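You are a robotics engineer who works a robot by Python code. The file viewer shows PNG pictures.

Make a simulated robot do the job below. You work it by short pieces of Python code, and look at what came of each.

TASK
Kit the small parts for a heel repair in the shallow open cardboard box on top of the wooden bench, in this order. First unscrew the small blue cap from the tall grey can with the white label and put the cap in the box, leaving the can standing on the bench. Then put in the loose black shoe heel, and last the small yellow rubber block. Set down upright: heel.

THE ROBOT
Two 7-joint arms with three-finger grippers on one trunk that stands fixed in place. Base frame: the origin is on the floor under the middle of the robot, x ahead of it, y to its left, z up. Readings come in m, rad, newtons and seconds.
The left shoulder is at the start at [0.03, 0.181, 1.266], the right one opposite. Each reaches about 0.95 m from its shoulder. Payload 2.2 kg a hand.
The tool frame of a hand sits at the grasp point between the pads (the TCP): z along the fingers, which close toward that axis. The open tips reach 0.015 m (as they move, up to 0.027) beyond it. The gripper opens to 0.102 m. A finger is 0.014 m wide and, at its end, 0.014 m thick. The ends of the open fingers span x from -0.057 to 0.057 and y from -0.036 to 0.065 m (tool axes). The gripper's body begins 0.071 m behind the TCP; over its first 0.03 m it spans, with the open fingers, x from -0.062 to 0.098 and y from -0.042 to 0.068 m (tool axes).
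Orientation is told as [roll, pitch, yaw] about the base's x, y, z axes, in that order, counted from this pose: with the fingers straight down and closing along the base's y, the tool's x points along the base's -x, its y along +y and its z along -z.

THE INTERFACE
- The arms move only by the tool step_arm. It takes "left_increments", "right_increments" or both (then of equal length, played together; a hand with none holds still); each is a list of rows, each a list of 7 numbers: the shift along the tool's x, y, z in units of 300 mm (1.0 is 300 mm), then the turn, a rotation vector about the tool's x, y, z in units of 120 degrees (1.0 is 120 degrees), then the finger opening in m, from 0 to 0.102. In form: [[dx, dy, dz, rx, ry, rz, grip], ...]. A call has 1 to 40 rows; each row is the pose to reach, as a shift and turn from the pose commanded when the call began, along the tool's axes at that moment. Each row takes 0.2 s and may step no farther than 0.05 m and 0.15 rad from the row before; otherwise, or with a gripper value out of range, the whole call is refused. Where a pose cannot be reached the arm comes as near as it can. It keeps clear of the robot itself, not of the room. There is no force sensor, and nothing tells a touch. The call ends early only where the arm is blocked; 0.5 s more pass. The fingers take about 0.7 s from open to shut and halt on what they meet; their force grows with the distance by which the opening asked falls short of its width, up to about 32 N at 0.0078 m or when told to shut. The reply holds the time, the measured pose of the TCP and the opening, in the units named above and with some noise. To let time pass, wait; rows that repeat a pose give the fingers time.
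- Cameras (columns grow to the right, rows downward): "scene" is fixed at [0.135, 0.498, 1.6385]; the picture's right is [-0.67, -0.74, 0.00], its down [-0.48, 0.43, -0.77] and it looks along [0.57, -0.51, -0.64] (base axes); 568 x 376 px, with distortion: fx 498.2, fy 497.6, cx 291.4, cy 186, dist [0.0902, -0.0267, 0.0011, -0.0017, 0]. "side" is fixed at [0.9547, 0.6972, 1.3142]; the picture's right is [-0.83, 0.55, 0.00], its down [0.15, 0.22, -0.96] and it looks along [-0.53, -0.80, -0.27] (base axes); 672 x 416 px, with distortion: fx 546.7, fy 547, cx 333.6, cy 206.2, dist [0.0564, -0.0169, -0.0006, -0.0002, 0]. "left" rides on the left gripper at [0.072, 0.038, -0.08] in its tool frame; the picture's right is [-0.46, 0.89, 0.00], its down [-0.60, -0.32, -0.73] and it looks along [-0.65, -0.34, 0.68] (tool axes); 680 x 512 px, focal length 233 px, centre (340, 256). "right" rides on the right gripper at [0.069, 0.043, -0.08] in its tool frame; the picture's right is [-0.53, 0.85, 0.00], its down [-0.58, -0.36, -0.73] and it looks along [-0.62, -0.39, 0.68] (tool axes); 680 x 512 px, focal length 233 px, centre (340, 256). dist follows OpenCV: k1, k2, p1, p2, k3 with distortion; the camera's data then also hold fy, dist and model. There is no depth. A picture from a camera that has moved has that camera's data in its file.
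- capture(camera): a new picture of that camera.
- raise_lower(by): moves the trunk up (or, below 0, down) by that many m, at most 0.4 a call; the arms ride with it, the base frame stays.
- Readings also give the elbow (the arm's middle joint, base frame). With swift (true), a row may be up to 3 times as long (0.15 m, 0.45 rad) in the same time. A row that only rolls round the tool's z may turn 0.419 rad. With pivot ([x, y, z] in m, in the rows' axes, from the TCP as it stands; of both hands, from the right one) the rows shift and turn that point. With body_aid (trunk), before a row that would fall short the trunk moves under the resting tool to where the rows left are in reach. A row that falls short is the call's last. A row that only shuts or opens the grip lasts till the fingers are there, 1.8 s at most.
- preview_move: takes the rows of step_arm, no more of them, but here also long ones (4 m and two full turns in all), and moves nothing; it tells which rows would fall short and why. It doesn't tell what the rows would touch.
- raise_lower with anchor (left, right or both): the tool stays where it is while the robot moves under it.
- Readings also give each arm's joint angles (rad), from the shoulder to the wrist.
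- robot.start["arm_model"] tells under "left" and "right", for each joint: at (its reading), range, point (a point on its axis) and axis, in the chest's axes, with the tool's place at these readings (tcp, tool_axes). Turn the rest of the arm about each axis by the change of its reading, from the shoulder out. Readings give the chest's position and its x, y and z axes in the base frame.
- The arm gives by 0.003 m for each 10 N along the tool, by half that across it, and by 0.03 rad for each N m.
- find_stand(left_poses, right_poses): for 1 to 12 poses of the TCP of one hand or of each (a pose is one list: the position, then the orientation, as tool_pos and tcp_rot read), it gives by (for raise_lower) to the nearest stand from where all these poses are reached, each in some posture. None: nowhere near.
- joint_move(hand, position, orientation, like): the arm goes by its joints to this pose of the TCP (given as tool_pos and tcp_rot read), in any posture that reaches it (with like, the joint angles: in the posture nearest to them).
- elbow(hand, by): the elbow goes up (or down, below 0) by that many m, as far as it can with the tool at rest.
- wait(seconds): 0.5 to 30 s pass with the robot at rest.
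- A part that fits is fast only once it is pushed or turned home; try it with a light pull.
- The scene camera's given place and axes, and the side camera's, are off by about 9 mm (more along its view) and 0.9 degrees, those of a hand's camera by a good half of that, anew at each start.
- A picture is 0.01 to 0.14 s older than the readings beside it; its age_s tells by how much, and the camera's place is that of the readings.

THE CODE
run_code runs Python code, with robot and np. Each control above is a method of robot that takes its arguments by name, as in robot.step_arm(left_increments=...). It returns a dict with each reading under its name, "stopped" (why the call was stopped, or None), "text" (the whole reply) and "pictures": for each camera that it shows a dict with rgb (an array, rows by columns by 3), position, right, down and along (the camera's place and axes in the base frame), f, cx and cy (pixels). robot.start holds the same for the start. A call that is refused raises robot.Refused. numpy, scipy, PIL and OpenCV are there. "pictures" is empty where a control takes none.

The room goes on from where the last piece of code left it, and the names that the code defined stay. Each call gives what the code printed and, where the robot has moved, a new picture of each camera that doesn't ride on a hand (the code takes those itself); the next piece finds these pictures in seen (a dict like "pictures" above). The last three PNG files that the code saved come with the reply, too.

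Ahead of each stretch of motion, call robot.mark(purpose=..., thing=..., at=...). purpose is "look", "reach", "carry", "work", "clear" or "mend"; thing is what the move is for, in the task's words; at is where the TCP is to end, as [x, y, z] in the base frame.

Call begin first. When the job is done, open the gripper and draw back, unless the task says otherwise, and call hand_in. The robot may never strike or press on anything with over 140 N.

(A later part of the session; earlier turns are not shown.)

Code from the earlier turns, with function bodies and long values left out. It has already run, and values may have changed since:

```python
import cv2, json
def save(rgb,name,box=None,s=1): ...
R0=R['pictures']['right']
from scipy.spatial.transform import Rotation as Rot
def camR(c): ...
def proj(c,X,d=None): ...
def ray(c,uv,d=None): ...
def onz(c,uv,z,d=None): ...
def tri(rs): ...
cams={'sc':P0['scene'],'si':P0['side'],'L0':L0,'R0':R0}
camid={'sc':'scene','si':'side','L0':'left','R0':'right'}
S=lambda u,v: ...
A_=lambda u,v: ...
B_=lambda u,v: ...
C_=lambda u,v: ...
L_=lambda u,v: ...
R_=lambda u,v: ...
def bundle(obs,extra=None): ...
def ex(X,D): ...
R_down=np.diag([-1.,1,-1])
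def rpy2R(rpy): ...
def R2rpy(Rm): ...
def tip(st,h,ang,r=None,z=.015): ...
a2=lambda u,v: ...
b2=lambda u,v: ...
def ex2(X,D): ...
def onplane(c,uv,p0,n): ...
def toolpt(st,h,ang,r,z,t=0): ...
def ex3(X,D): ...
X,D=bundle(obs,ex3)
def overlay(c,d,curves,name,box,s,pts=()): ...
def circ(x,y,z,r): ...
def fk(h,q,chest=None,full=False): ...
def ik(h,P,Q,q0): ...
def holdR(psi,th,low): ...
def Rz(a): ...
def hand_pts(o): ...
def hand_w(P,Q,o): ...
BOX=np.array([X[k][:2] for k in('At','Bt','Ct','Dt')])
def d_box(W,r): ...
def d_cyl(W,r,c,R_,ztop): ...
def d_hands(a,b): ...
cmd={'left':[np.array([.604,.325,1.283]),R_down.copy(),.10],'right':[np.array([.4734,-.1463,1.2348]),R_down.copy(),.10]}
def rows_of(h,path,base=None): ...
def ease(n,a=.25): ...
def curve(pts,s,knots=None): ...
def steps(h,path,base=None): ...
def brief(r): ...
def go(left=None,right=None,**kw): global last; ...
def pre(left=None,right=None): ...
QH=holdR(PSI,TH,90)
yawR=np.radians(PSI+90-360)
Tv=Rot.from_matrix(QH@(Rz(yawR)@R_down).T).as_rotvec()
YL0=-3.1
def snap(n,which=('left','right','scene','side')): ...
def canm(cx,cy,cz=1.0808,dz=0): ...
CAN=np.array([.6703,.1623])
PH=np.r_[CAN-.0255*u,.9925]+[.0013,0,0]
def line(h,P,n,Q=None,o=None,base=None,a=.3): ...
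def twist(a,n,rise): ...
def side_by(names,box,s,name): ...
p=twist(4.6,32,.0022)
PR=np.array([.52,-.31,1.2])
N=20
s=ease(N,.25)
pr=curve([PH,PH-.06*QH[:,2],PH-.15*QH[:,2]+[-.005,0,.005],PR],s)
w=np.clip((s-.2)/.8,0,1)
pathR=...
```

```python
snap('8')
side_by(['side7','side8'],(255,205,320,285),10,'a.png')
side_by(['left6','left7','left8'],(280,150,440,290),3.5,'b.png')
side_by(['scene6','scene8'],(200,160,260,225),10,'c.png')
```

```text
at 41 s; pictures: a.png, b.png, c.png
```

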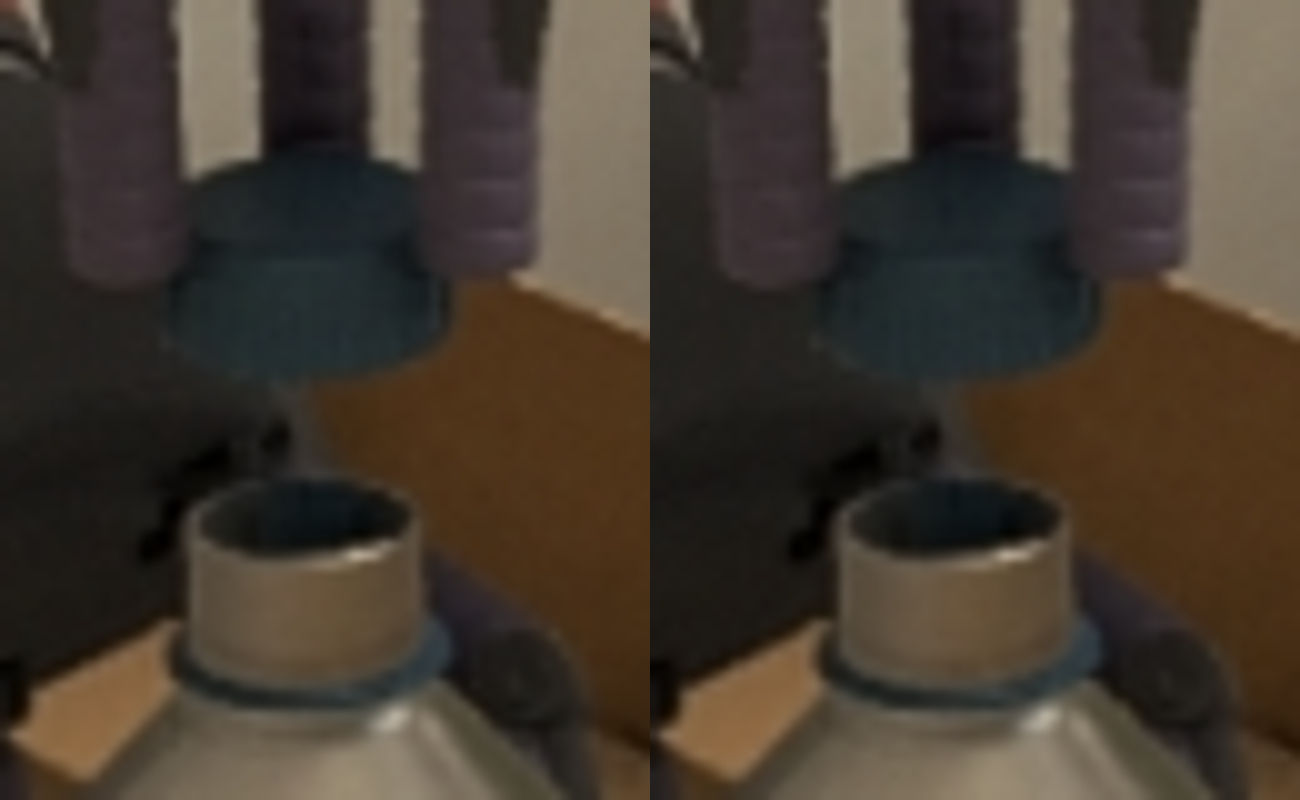

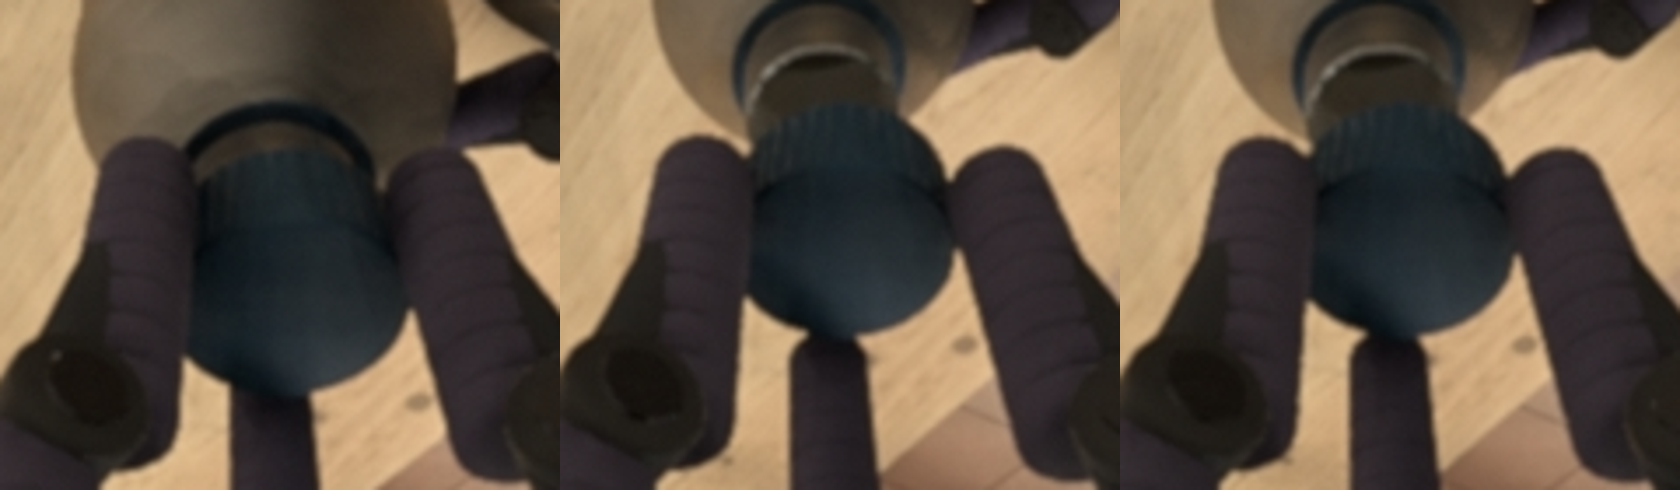

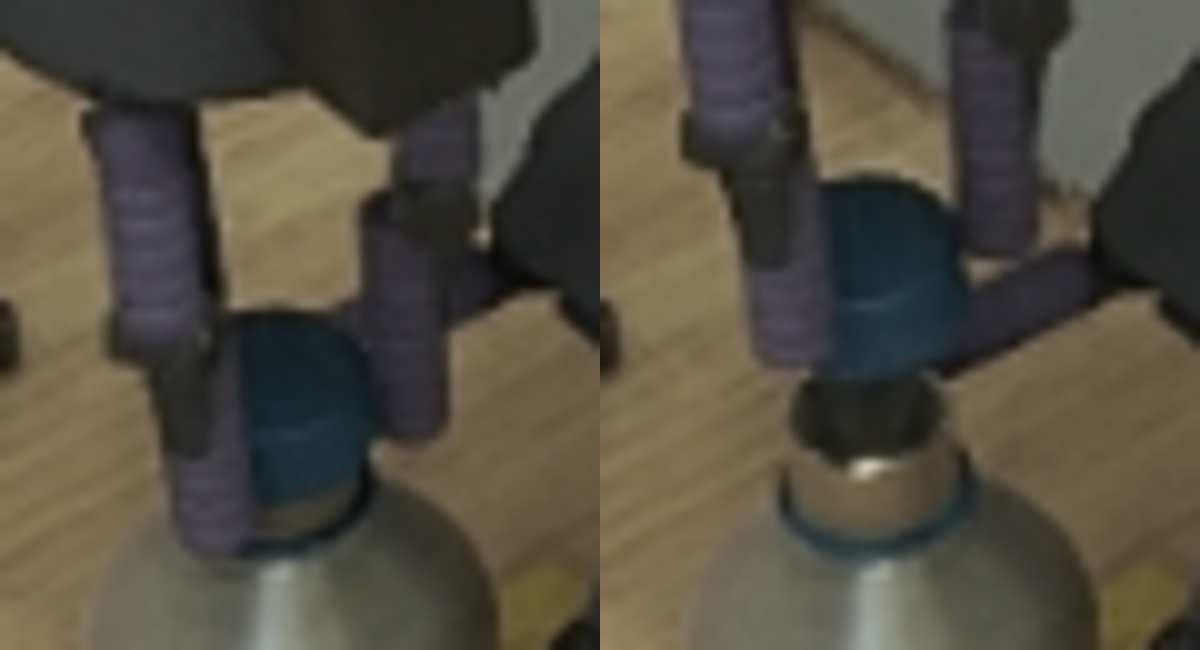

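```python
snap('9',('left',))
def g(n,box): 
    return cv2.cvtColor(np.asarray(cams[n]['rgb']).astype(np.uint8),cv2.COLOR_RGB2GRAY)[box[1]:box[3],box[0]:box[2]].astype(np.float32)
for n in('left8','left9'):
  for box in((338,172,392,246),(300,180,335,230)):
    W=np.eye(2,3,dtype=np.float32);cc,W=cv2.findTransformECC(g('left7',box),g(n,box),W,cv2.MOTION_TRANSLATION);print(n,box,W[:,2])
stL=last
ct=tri([ray(cams['side8'],(255+(958-650)/10,205+203/10),D['side']),ray(cams['scene8'],(200+(868-600)/10,160+243/10),D['scene']),ray(cams['left8'],(280+(1408-1120)/3.5,150+254/3.5),D['left'])])
print('cap top',ct,'rel tcp',ct-np.array(last['left_tool_pos']))
# box floor: inner corners on the verticals under the rim corners
cen=BOX.mean(0)
def on_vertical(c,uv,xy):
    p,v=ray(cams[c],uv,D[camid[c]]);t=((xy-p[:2])@v[:2])/(v[:2]@v[:2]);q=p+t*v;return q,np.linalg.norm(q[:2]-xy)
for nm,i,o_ in(('C',2,S(737,204)),('C',2,R_(738,391)),('B',1,C_(433,457)),('D',3,B_(203,497)),('D',3,R_(617,250))):
    xy=BOX[i]+(cen-BOX[i])/np.linalg.norm(cen-BOX[i])*.004;print(nm,on_vertical(*o_,xy))
overlay(cams['side8'],D['side'],[circ(*ct,.017),circ(ct[0],ct[1],ct[2]-.0165,.017)],'a.png',(255,205,320,285),10)
```

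```text
left8 (338, 172, 392, 246) [ 0.0113 -0.0304]
left8 (300, 180, 335, 230) [0.6869 0.3501]
left9 (338, 172, 392, 246) [-0.0001 -0.0497]
left9 (300, 180, 335, 230) [0.6916 0.3745]
cap top [0.6679 0.1601 1.1159] rel tcp [-0.0015 -0.0009 -0.0246]
C (array([ 0.6565, -0.1918,  0.9058]), np.float64(0.0015270301292265938))
C (array([ 0.6577, -0.1907,  0.9068]), np.float64(0.00016309107729241018))
B (array([0.6263, 0.0866, 0.9029]), np.float64(0.0006130939918326441))
D (array([ 0.4768, -0.2111,  0.9043]), np.float64(0.0003082762771411121))
D (array([ 0.4833, -0.2058,  0.9389]), np.float64(0.008656885850800416))
at 43 s; pictures: a.png
```

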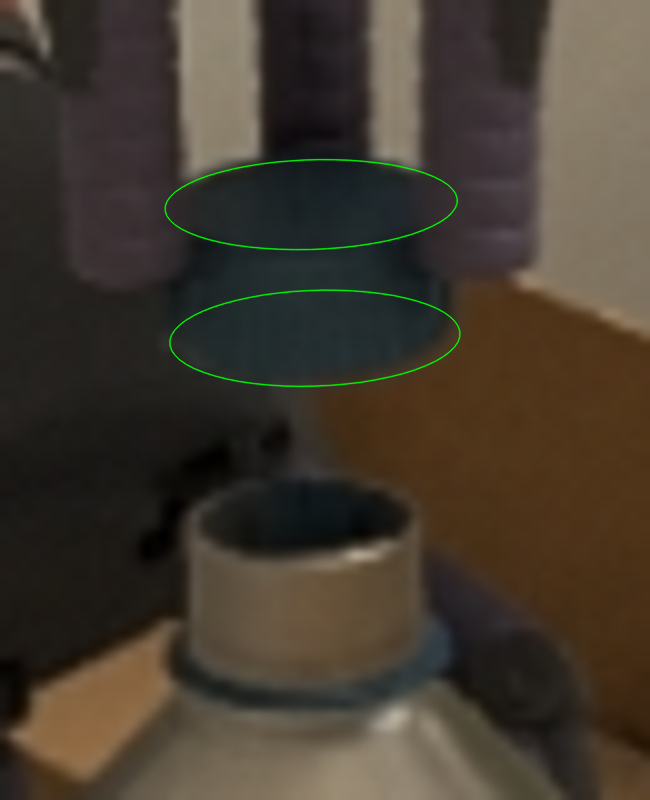

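```python
robot.mark(purpose='clear',thing='tall grey can',at=PR.tolist())
r=go(right=pathR)
snap('10',('left','side','scene'))
side_by(['side8','side10'],(235,190,345,410),5,'a.png')
side_by(['left8','left10'],(280,150,440,290),3.5,'b.png')
PCAP=np.array([.562,-.135,.9445]);YW=np.radians(126);QW=Rz(YW)@R_down
N=18;s=ease(N,.25)
pl=curve([cmd['left'][0],[.63,.075,1.125],[.575,-.08,1.06],[*PCAP[:2],.985],[*PCAP[:2],.965]],s)
y0=YL0+5.7
pathL=[(p,Rz(y0+(YW-y0)*t)@R_down,.02) for p,t in zip(pl,s)]
print(steps('left',pathL))
for b in pathL:
    hr=hand_w(b[0],b[1],.031);print(b[0],'box %.3f can %.3f hands %.3f'%(d_box(*hr),d_cyl(*hr,CAN,.036,1.08),d_hands(hand_w(*cmd['right']),hr)))
pre(left=pathL+[(PCAP,QW,.02)])
```

```text
stopped None t 48.9
left [0.669, 0.161, 1.139] [0.004, 0.001, 2.596] 0.0299 [-0.084, 0.766, 0.227, 1.019, -0.374, 1.182, 2.833] err [-0.0027 -0.0014  0.0011] [-0.0039  0.0012 -0.004 ]
right [0.5175, -0.3092, 1.2004] [-0.001, 0.0, -2.028] 0.0995 [0.131, 0.318, 0.084, 1.686, -0.403, 1.042, 2.1] err [-0.0025  0.0008  0.0004] [ 0.0004  0.0009 -0.0034]
chest [0.0041, -0.0005, 1.267]
(np.float64(0.029869377676831073), 0.028671223472899545)
[0.669  0.1572 1.1376] box 0.137 can 0.029 hands 0.325
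[0.6638 0.147  1.1368] box 0.132 can 0.028 hands 0.313
[0.6562 0.1319 1.1351] box 0.126 can 0.027 hands 0.296
[0.6464 0.1119 1.1321] box 0.120 can 0.025 hands 0.273
[0.6354 0.0878 1.1276] box 0.115 can 0.035 hands 0.246
[0.6251 0.063  1.1223] box 0.110 can 0.055 hands 0.220
[0.6149 0.0373 1.1154] box 0.103 can 0.079 hands 0.194
[0.6051 0.0112 1.1069] box 0.095 can 0.105 hands 0.170
[ 0.5958 -0.0145  1.0968] box 0.087 can 0.130 hands 0.150
[ 0.5874 -0.0391  1.0852] box 0.080 can 0.152 hands 0.133
[ 0.5802 -0.062   1.0724] box 0.073 can 0.173 hands 0.111
[ 0.5744 -0.0823  1.0582] box 0.067 can 0.192 hands 0.093
[ 0.5691 -0.1036  1.0398] box 0.062 can 0.209 hands 0.081
[ 0.5647 -0.1229  1.0175] box 0.061 can 0.226 hands 0.067
[ 0.5624 -0.133   0.9974] box 0.052 can 0.235 hands 0.057
[ 0.562  -0.135   0.9821] box 0.048 can 0.237 hands 0.057
[ 0.562  -0.135   0.9709] box 0.045 can 0.238 hands 0.060
[ 0.562 -0.135  0.965] box 0.045 can 0.238 hands 0.062
every row is in reach
at 49 s; pictures: scene, side, a.png, b.png
```

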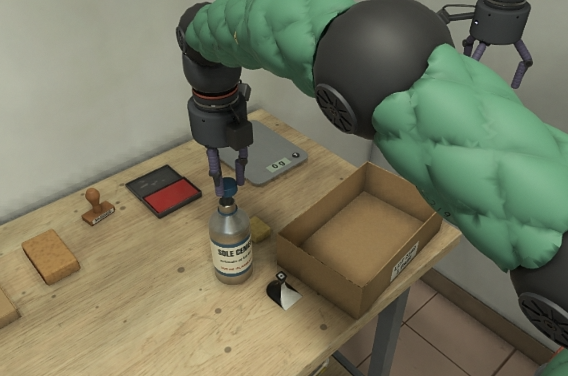

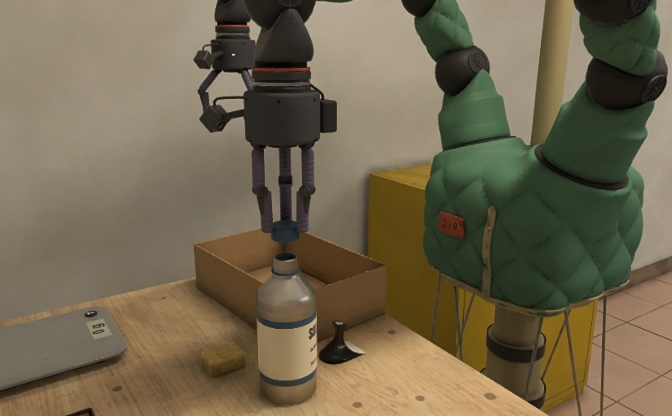

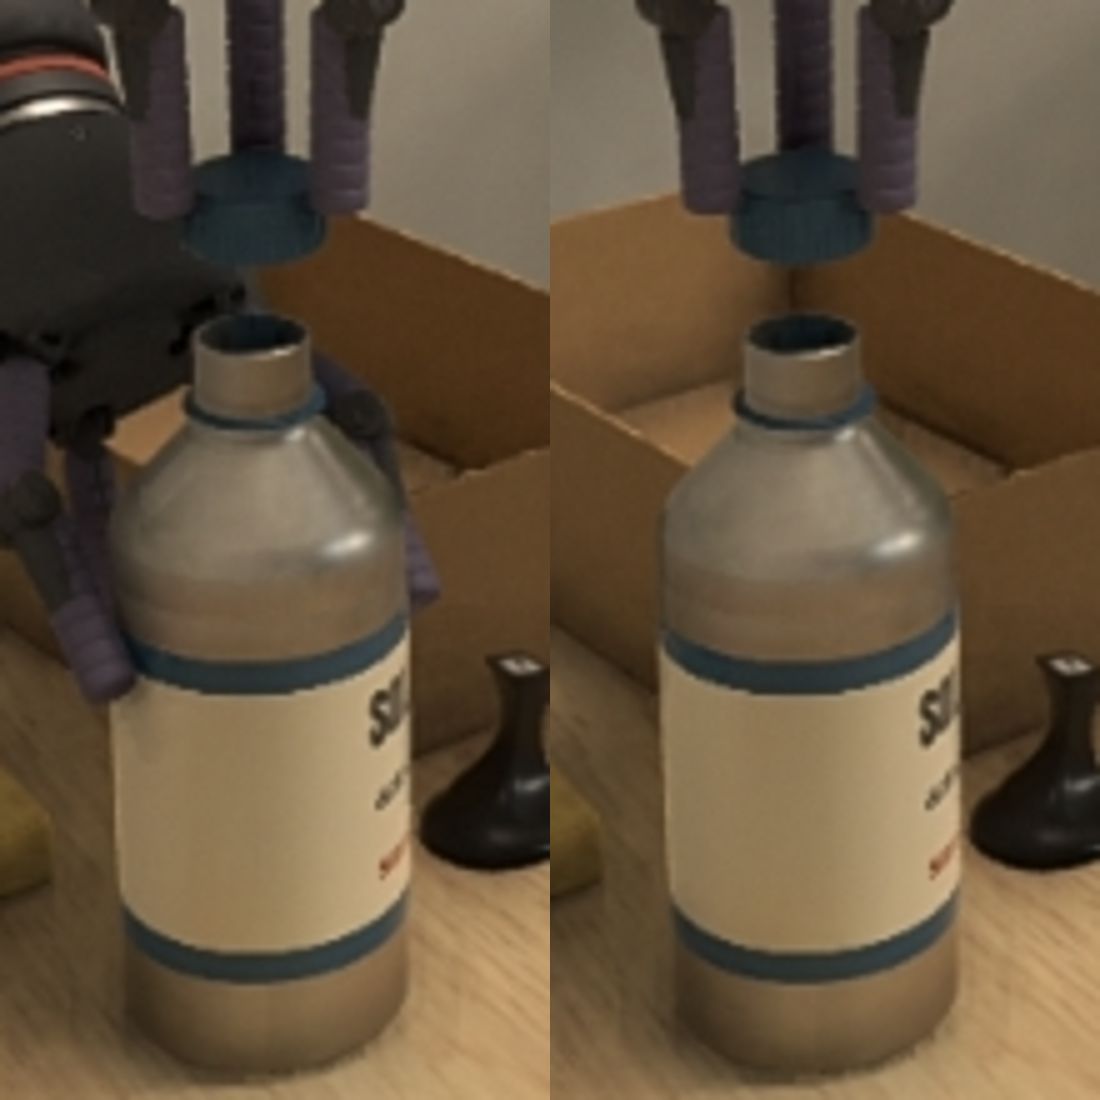

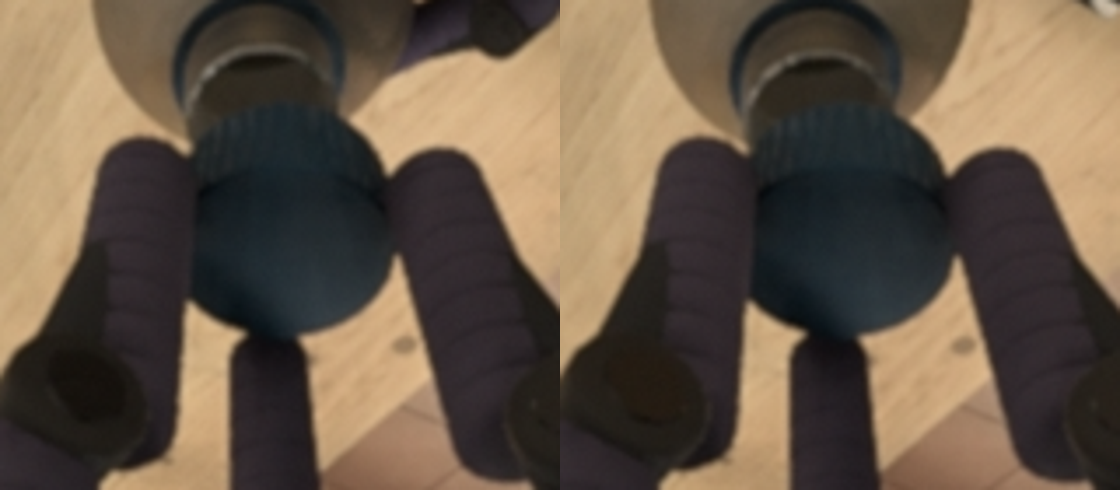

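```python
PCAP=np.array([.565,-.128,.944])
N=20;s=ease(N,.3)
pl=curve([cmd['left'][0],[.63,.075,1.127],[.578,-.075,1.06],[*PCAP[:2],.98],PCAP],s)
pathL=[(p,Rz(y0+(YW-y0)*min(1,t/.85))@R_down,.02) for p,t in zip(pl,s)]
print(steps('left',pathL),min(d_box(*hand_w(b[0],b[1],.031)) for b in pathL))
robot.mark(purpose='carry',thing='small blue cap',at=PCAP.tolist())
r=go(left=pathL)
snap('11')
save(cams['left11']['rgb'],'a.png',None,2)
save(cams['scene11']['rgb'],'b.png',(260,140,460,320),5)
save(cams['right11']['rgb'],'c.png',None,2)
```

```text
(np.float64(0.02947998942000941), 0.032208849324649076) 0.03939311223706227
stopped None t 53.9
left [0.563, -0.1295, 0.9443] [0.0, 0.0, 2.196] 0.0299 [-0.456, 1.07, 0.438, 1.0, -0.429, 0.836, 2.976] err [-0.002  -0.0015  0.0003] [ 0.      0.     -0.0031]
right [0.5176, -0.3097, 1.2002] [-0.001, 0.002, -2.026] 0.0995 [0.129, 0.318, 0.086, 1.684, -0.405, 1.042, 2.103] err [-0.0024  0.0003  0.0002] [ 0.0022  0.     -0.0014]
chest [0.0047, -0.002, 1.2667]
at 54 s; pictures: scene, side, a.png, b.png, c.png
```

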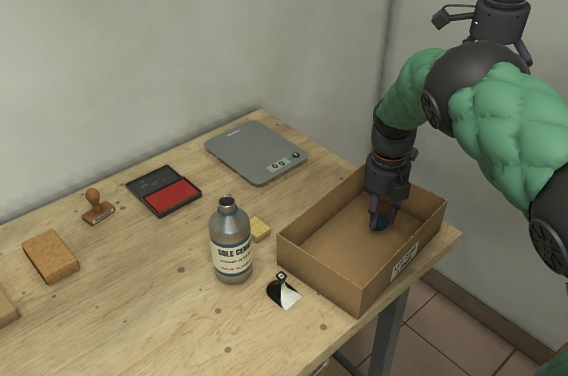

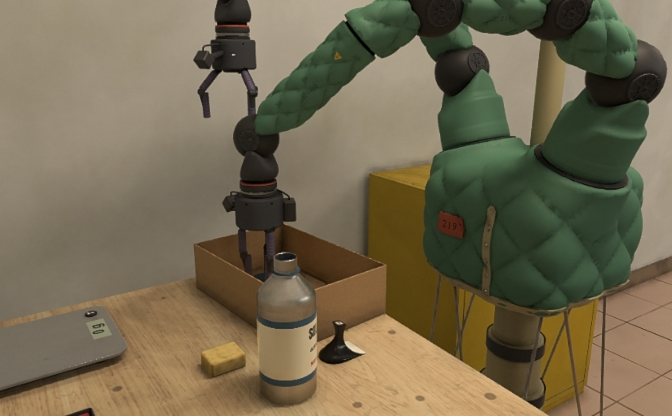

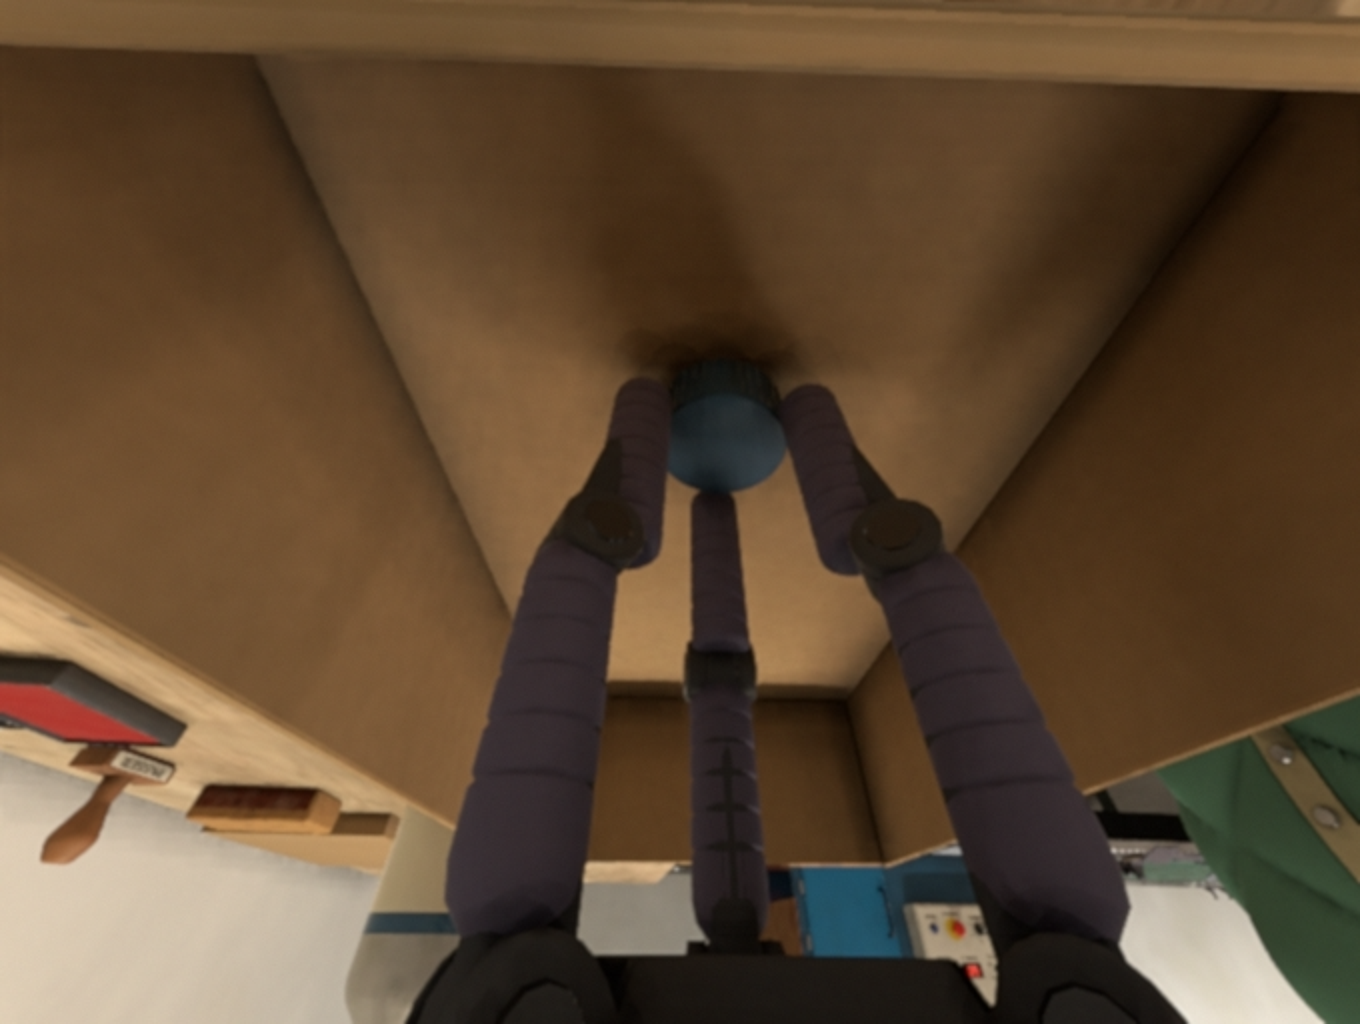

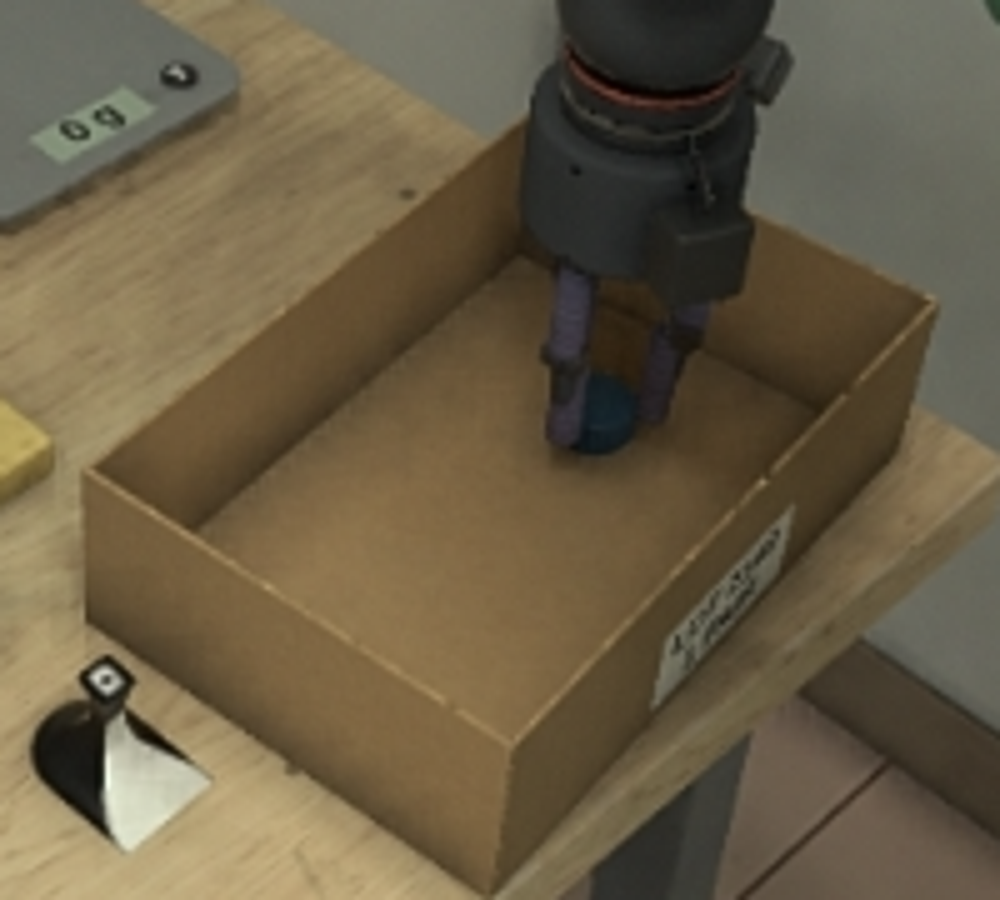

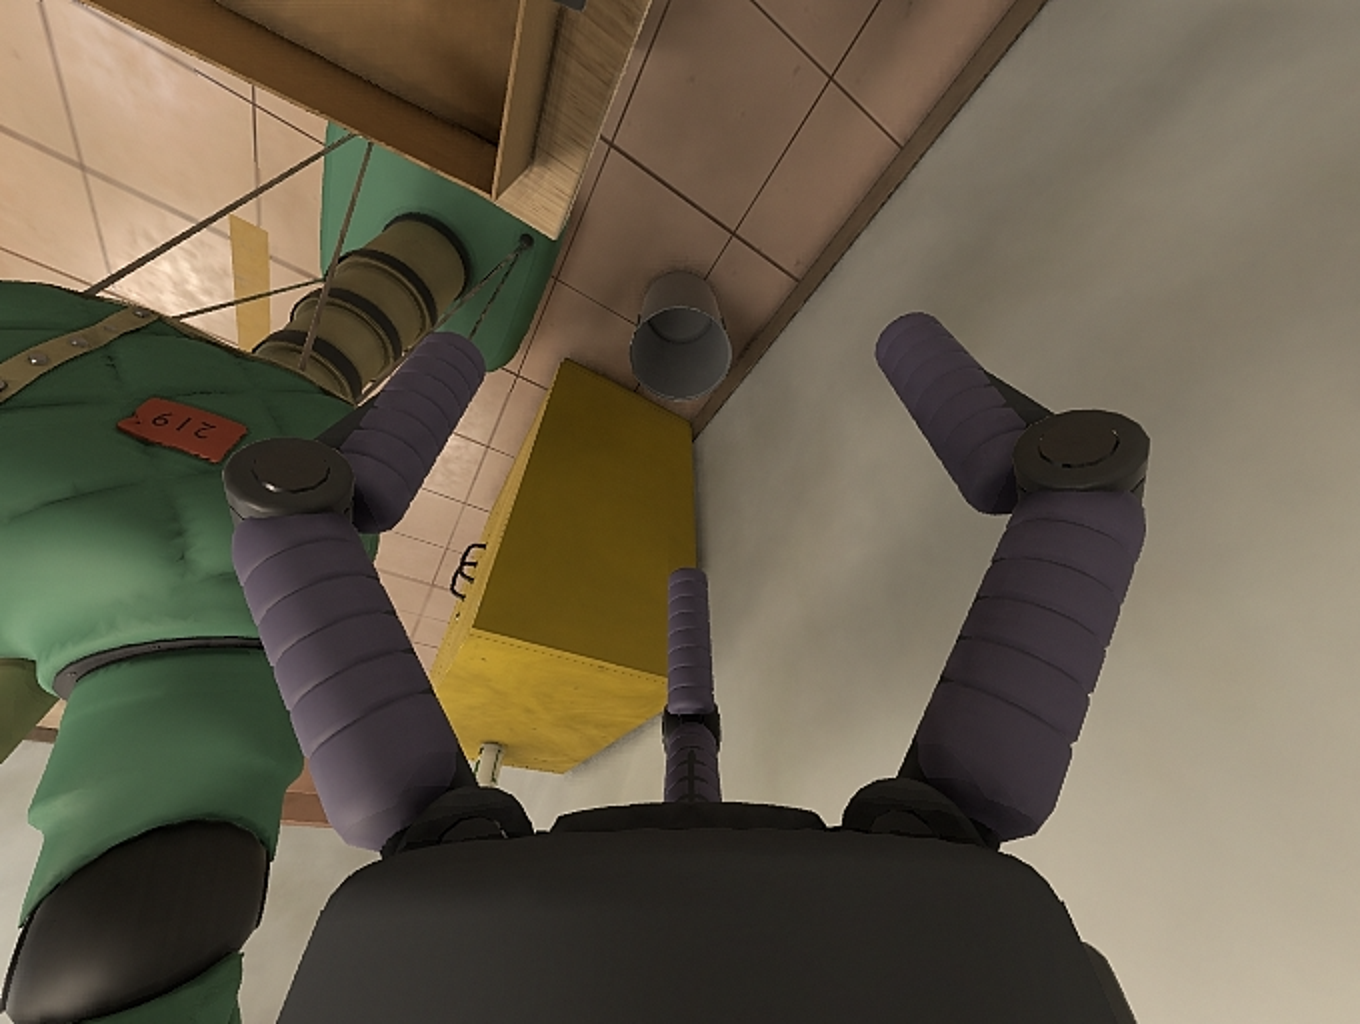

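```python
HEEL=X['heel'].copy()
robot.mark(purpose='clear',thing='small blue cap',at=(PCAP+[0,0,.04]).tolist())
PH1=np.array([HEEL[0]+.002,HEEL[1]+.0008,.995])
N=17;s=ease(N,.25)
pl=curve([PCAP,[*PCAP[:2],.975],[.567,-.06,1.035],[.571,.06,1.05],[.574,.122,1.03],PH1],s)
pathL=[(p,QW,.044) for p in pl]
for b in pathL:
    hr=hand_w(*b);print(b[0],'box %.3f can %.3f'%(d_box(*hr),d_cyl(*hr,CAN,.036,1.08)))
r=go(left=[(PCAP,QW,.044)])
robot.mark(purpose='reach',thing='black shoe heel',at=[float(HEEL[0]),float(HEEL[1]),.957])
assert min(d_box(*hand_w(*b)) for b in pathL)>.008
r=go(left=pathL)
snap('12',('left','side','scene'))
overlay(cams['left12'],D['left'],[circ(*HEEL,.008)],'a.png',(200,60,520,360),3.5,[X['h1'],X['h2'],HEEL])
overlay(cams['side12'],D['side'],[circ(*HEEL,.008)],'b.png',(280,240,400,380),7,[X['h1'],X['h2'],HEEL,tip(last,'left',90,z=.0265),tip(last,'left',210,z=.0265),tip(last,'left',330,z=.0265)])
```

```text
[ 0.565 -0.128  0.95 ] box 0.045 can 0.230
[ 0.565  -0.128   0.9616] box 0.046 can 0.230
[ 0.565  -0.1279  0.9767] box 0.048 can 0.230
[ 0.5652 -0.1201  0.9951] box 0.054 can 0.222
[ 0.5658 -0.0993  1.0152] box 0.052 can 0.203
[ 0.5666 -0.0736  1.0302] box 0.053 can 0.181
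[ 0.5673 -0.0501  1.0374] box 0.054 can 0.160
[ 0.5681 -0.0254  1.0423] box 0.053 can 0.139
[0.5689 0.0011 1.0461] box 0.053 can 0.118
[0.5698 0.0282 1.0488] box 0.044 can 0.097
[0.5708 0.0545 1.05  ] box 0.038 can 0.080
[0.572  0.0824 1.0475] box 0.038 can 0.065
[0.5734 0.1101 1.0388] box 0.029 can 0.047
[0.574  0.1229 1.0284] box 0.027 can 0.036
[0.5742 0.1274 1.0142] box 0.023 can 0.026
[0.5742 0.1291 1.0016] box 0.023 can 0.023
[0.5742 0.1293 0.995 ] box 0.023 can 0.023
stopped None t 54.7
left [0.5636, -0.1282, 0.945] [0.0, -0.002, 2.196] 0.0419 [-0.454, 1.066, 0.438, 1.002, -0.429, 0.838, 2.972] err [-0.0014 -0.0002  0.001 ] [ 0.0016  0.0012 -0.0031]
right [0.5176, -0.3097, 1.2003] [0.0, 0.002, -2.029] 0.0995 [0.129, 0.318, 0.086, 1.684, -0.405, 1.042, 2.103] err [-0.0024  0.0003  0.0003] [ 0.0018 -0.0009 -0.0044]
chest [0.0047, -0.002, 1.2667]
stopped None t 58.6
left [0.5708, 0.1301, 0.9978] [0.0, -0.002, 2.196] 0.0419 [-0.063, 0.651, 0.463, 1.374, -0.529, 0.747, 2.669] err [-0.0034  0.0008  0.0028] [ 0.0016  0.0012 -0.0031]
right [0.5176, -0.3091, 1.2004] [-0.001, 0.0, -2.026] 0.0995 [0.129, 0.318, 0.084, 1.684, -0.403, 1.042, 2.1] err [-0.0024  0.0009  0.0004] [ 0.0004  0.0009 -0.0014]
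chest [0.0046, -0.0003, 1.2665]
at 59 s; pictures: scene, side, a.png, b.png
```

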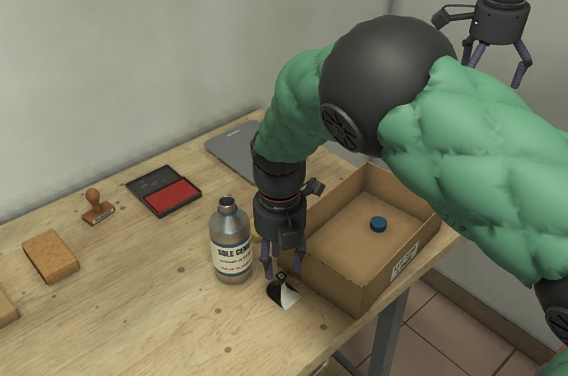

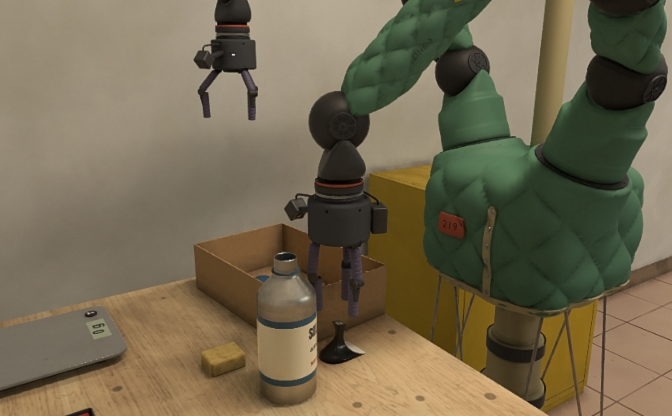

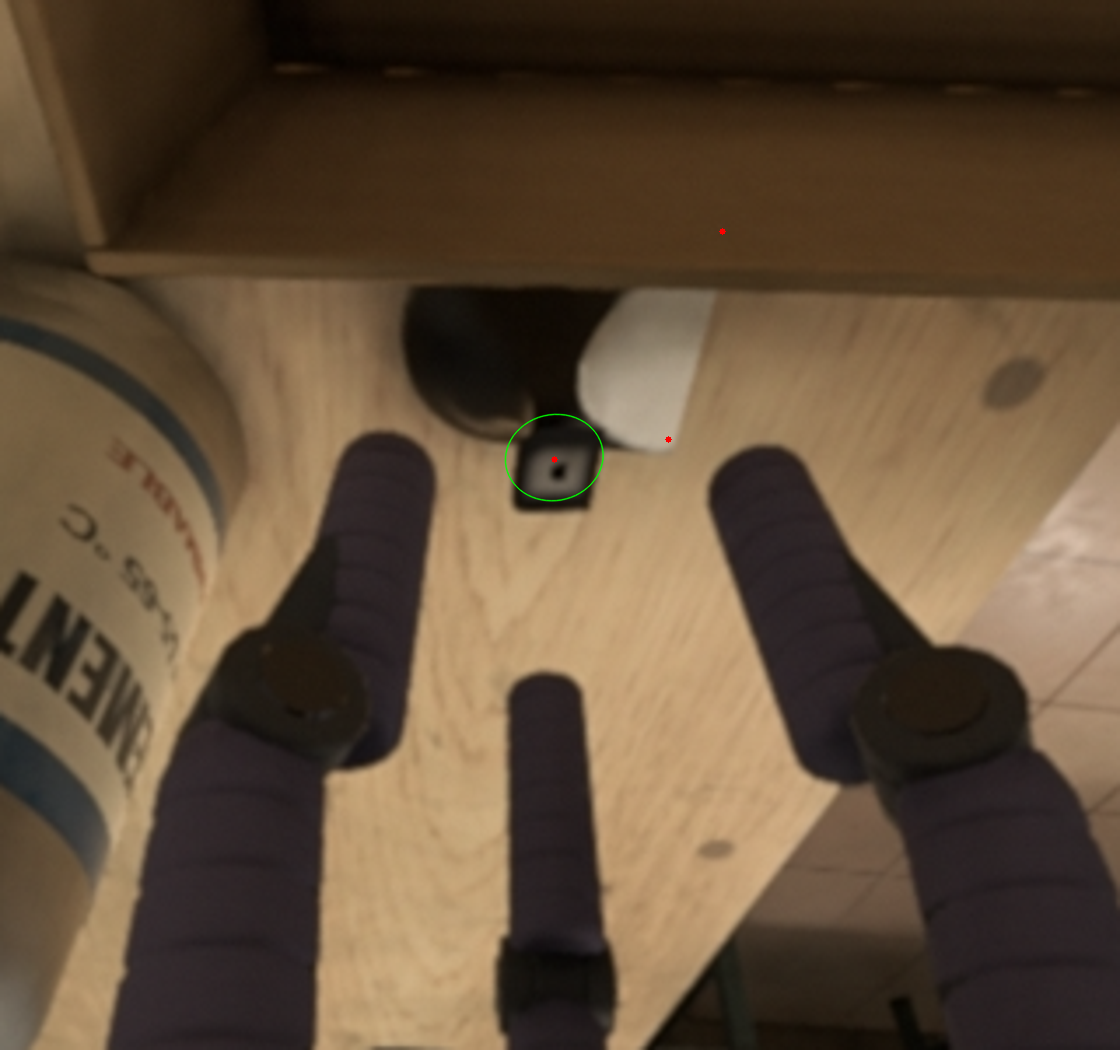

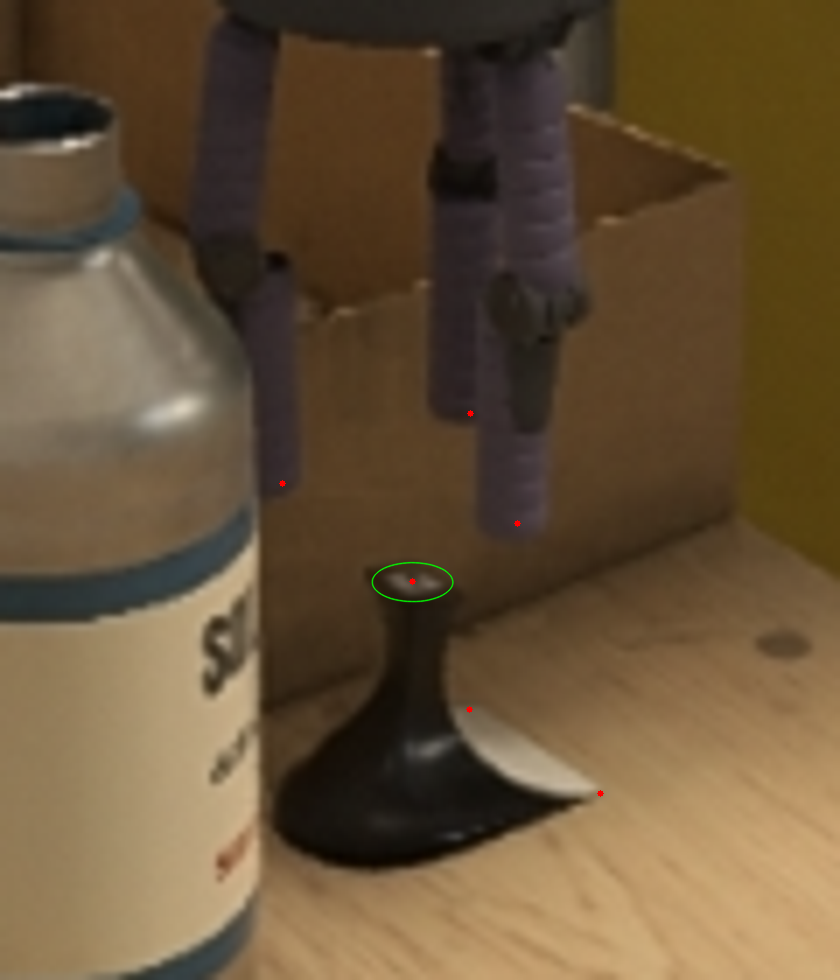

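```python
h_=onz(cams['left12'],(200+558/3.5,60+471/3.5),HEEL[2],D['left']);print(h_)
PG=np.array([.5748,.1293,.9545])
p=line('left',PG,6,o=.036)
print([round(d_box(*hand_w(*a)),3) for a in p])
r=go(left=p+[(PG,QW,.004)])
snap('13',('left','side','scene'))
save(cams['left13']['rgb'],'a.png',(200,60,520,360),3.5)
side_by(['side12','side13'],(300,280,380,380),8,'b.png')
side_by(['scene12','scene13'],(250,240,320,320),8,'c.png')
```

```text
[0.5711 0.1307 0.9473]
[np.float64(0.023), np.float64(0.024), np.float64(0.021), np.float64(0.019), np.float64(0.019), np.float64(0.019)]
stopped None t 60.9
left [0.5727, 0.1292, 0.9567] [0.002, 0.002, 2.196] 0.015 [-0.038, 0.721, 0.487, 1.332, -0.56, 0.693, 2.688] err [-0.0021 -0.0001  0.0022] [-0.0028  0.0004 -0.0031]
right [0.5175, -0.3092, 1.2004] [-0.002, 0.0, -2.028] 0.0995 [0.129, 0.318, 0.084, 1.684, -0.403, 1.042, 2.1] err [-0.0025  0.0008  0.0004] [ 0.0009  0.0018 -0.0034]
chest [0.0045, -0.0003, 1.2665]
at 61 s; pictures: scene, side, a.png, b.png, c.png
```

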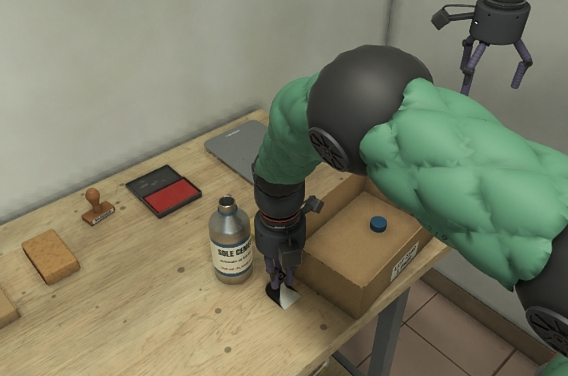

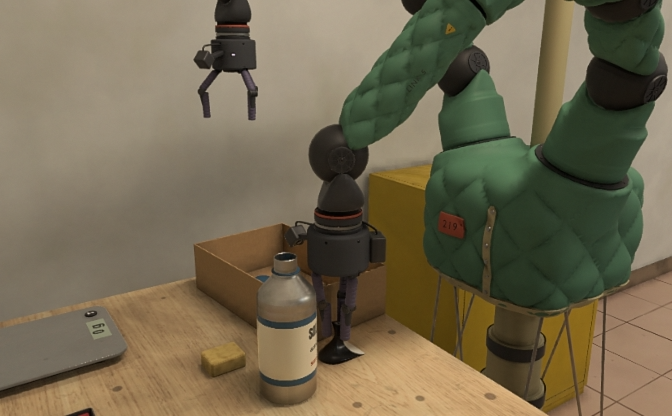

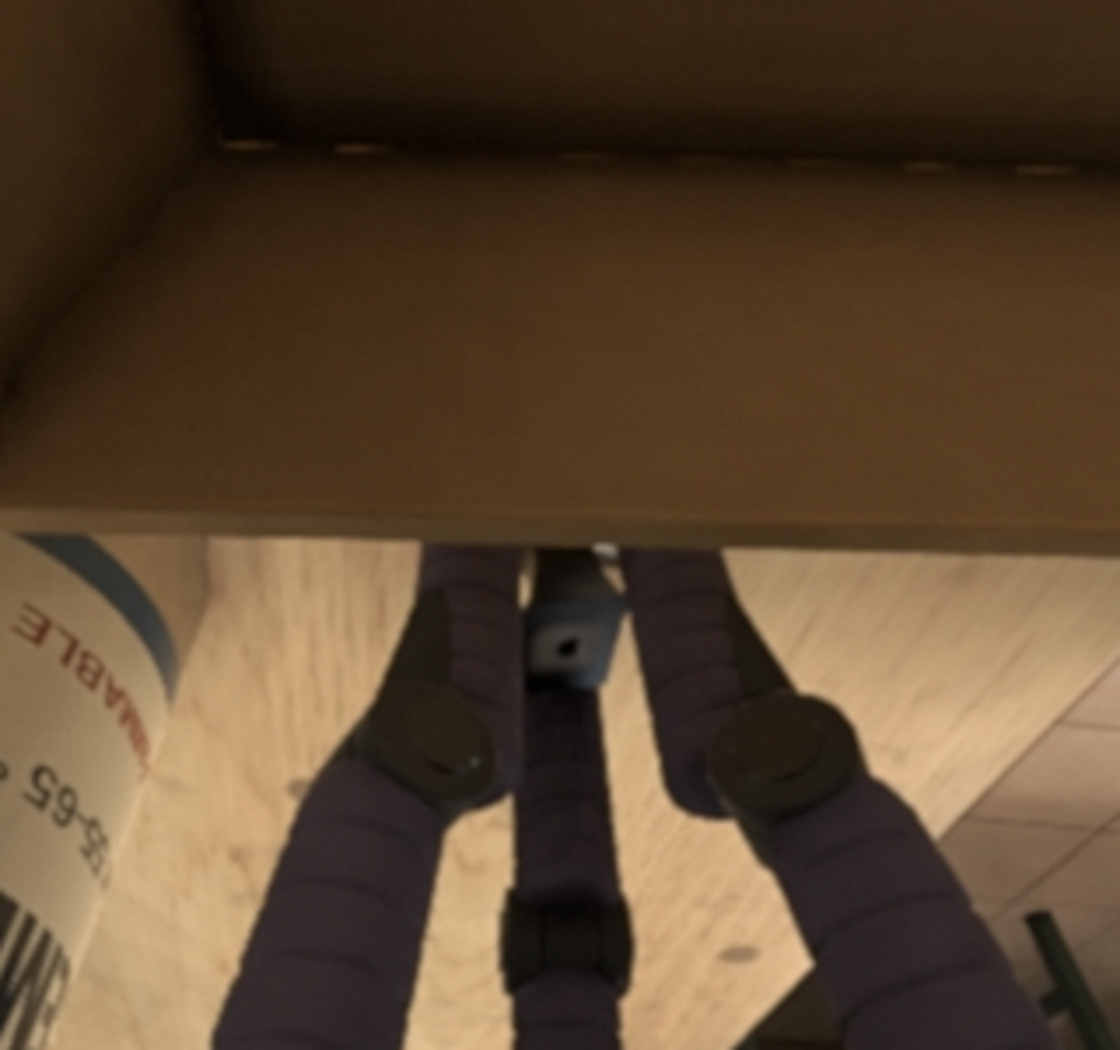

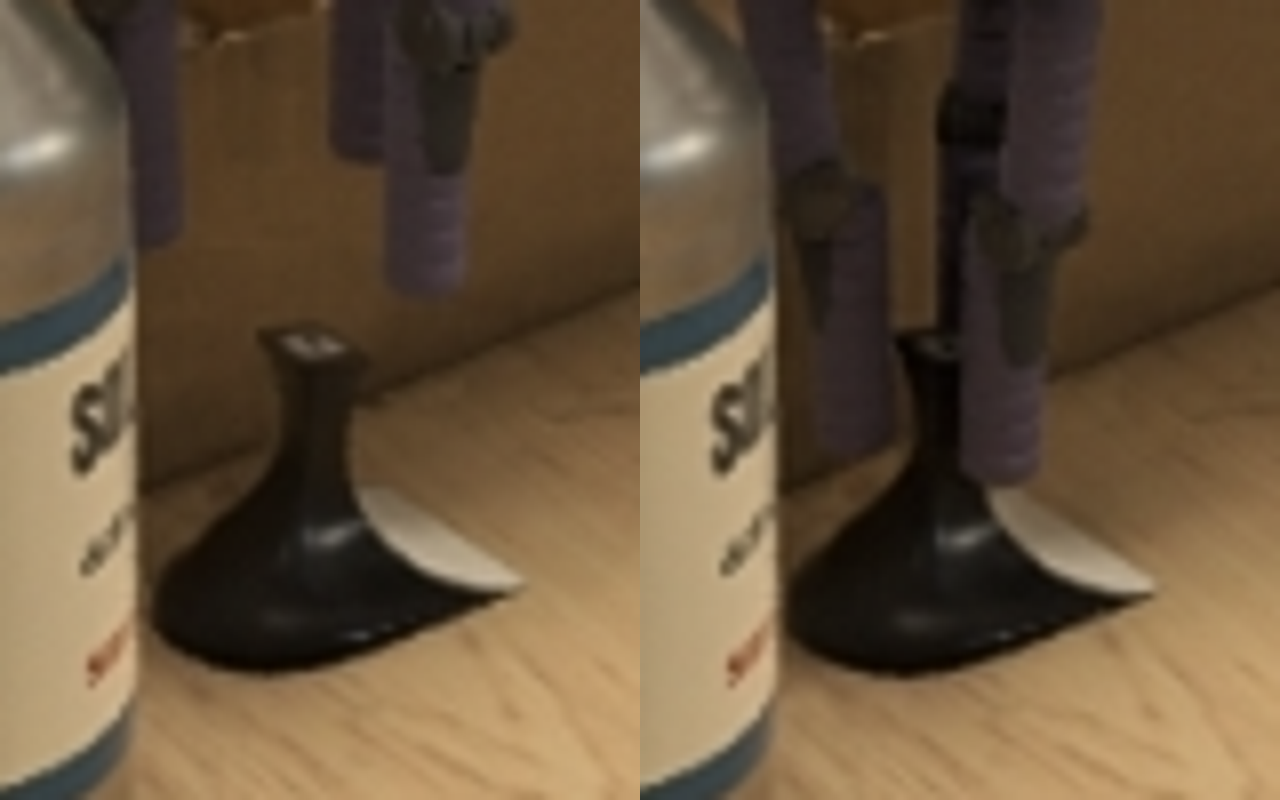

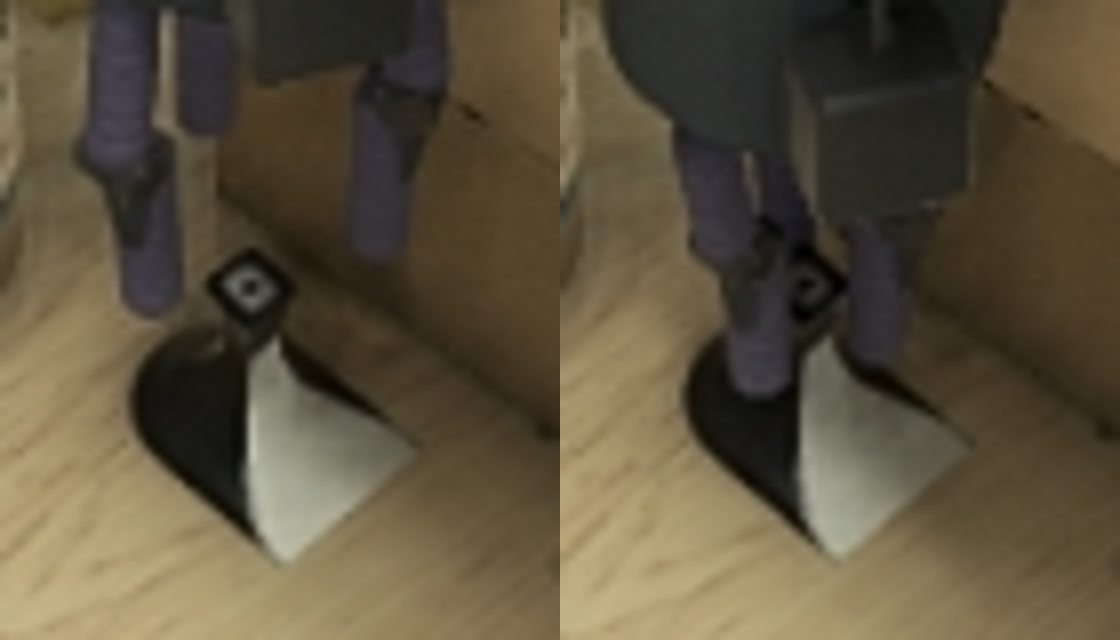

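```python
PHE=np.array([.535,.020,.9595])
robot.mark(purpose='carry',thing='black shoe heel',at=PHE.tolist())
r=go(left=line('left',[.570,.131,1.068],9))
snap('14',('left','side','scene'))
save(cams['left14']['rgb'],'a.png',(200,60,520,360),3.5)
save(cams['side14']['rgb'],'b.png',(290,200,390,320),8)
```

```text
stopped None t 63.2
left [0.567, 0.1323, 1.0692] [0.002, 0.002, 2.196] 0.015 [-0.106, 0.527, 0.433, 1.417, -0.464, 0.855, 2.628] err [-0.003   0.0013  0.0012] [-0.0028  0.0004 -0.0031]
right [0.5176, -0.3091, 1.2004] [0.0, 0.0, -2.027] 0.0995 [0.129, 0.319, 0.084, 1.684, -0.403, 1.044, 2.1] err [-0.0024  0.0009  0.0004] [ 0.      0.     -0.0024]
chest [0.0044, -0.0003, 1.2665]
at 63 s; pictures: scene, side, a.png, b.png
```

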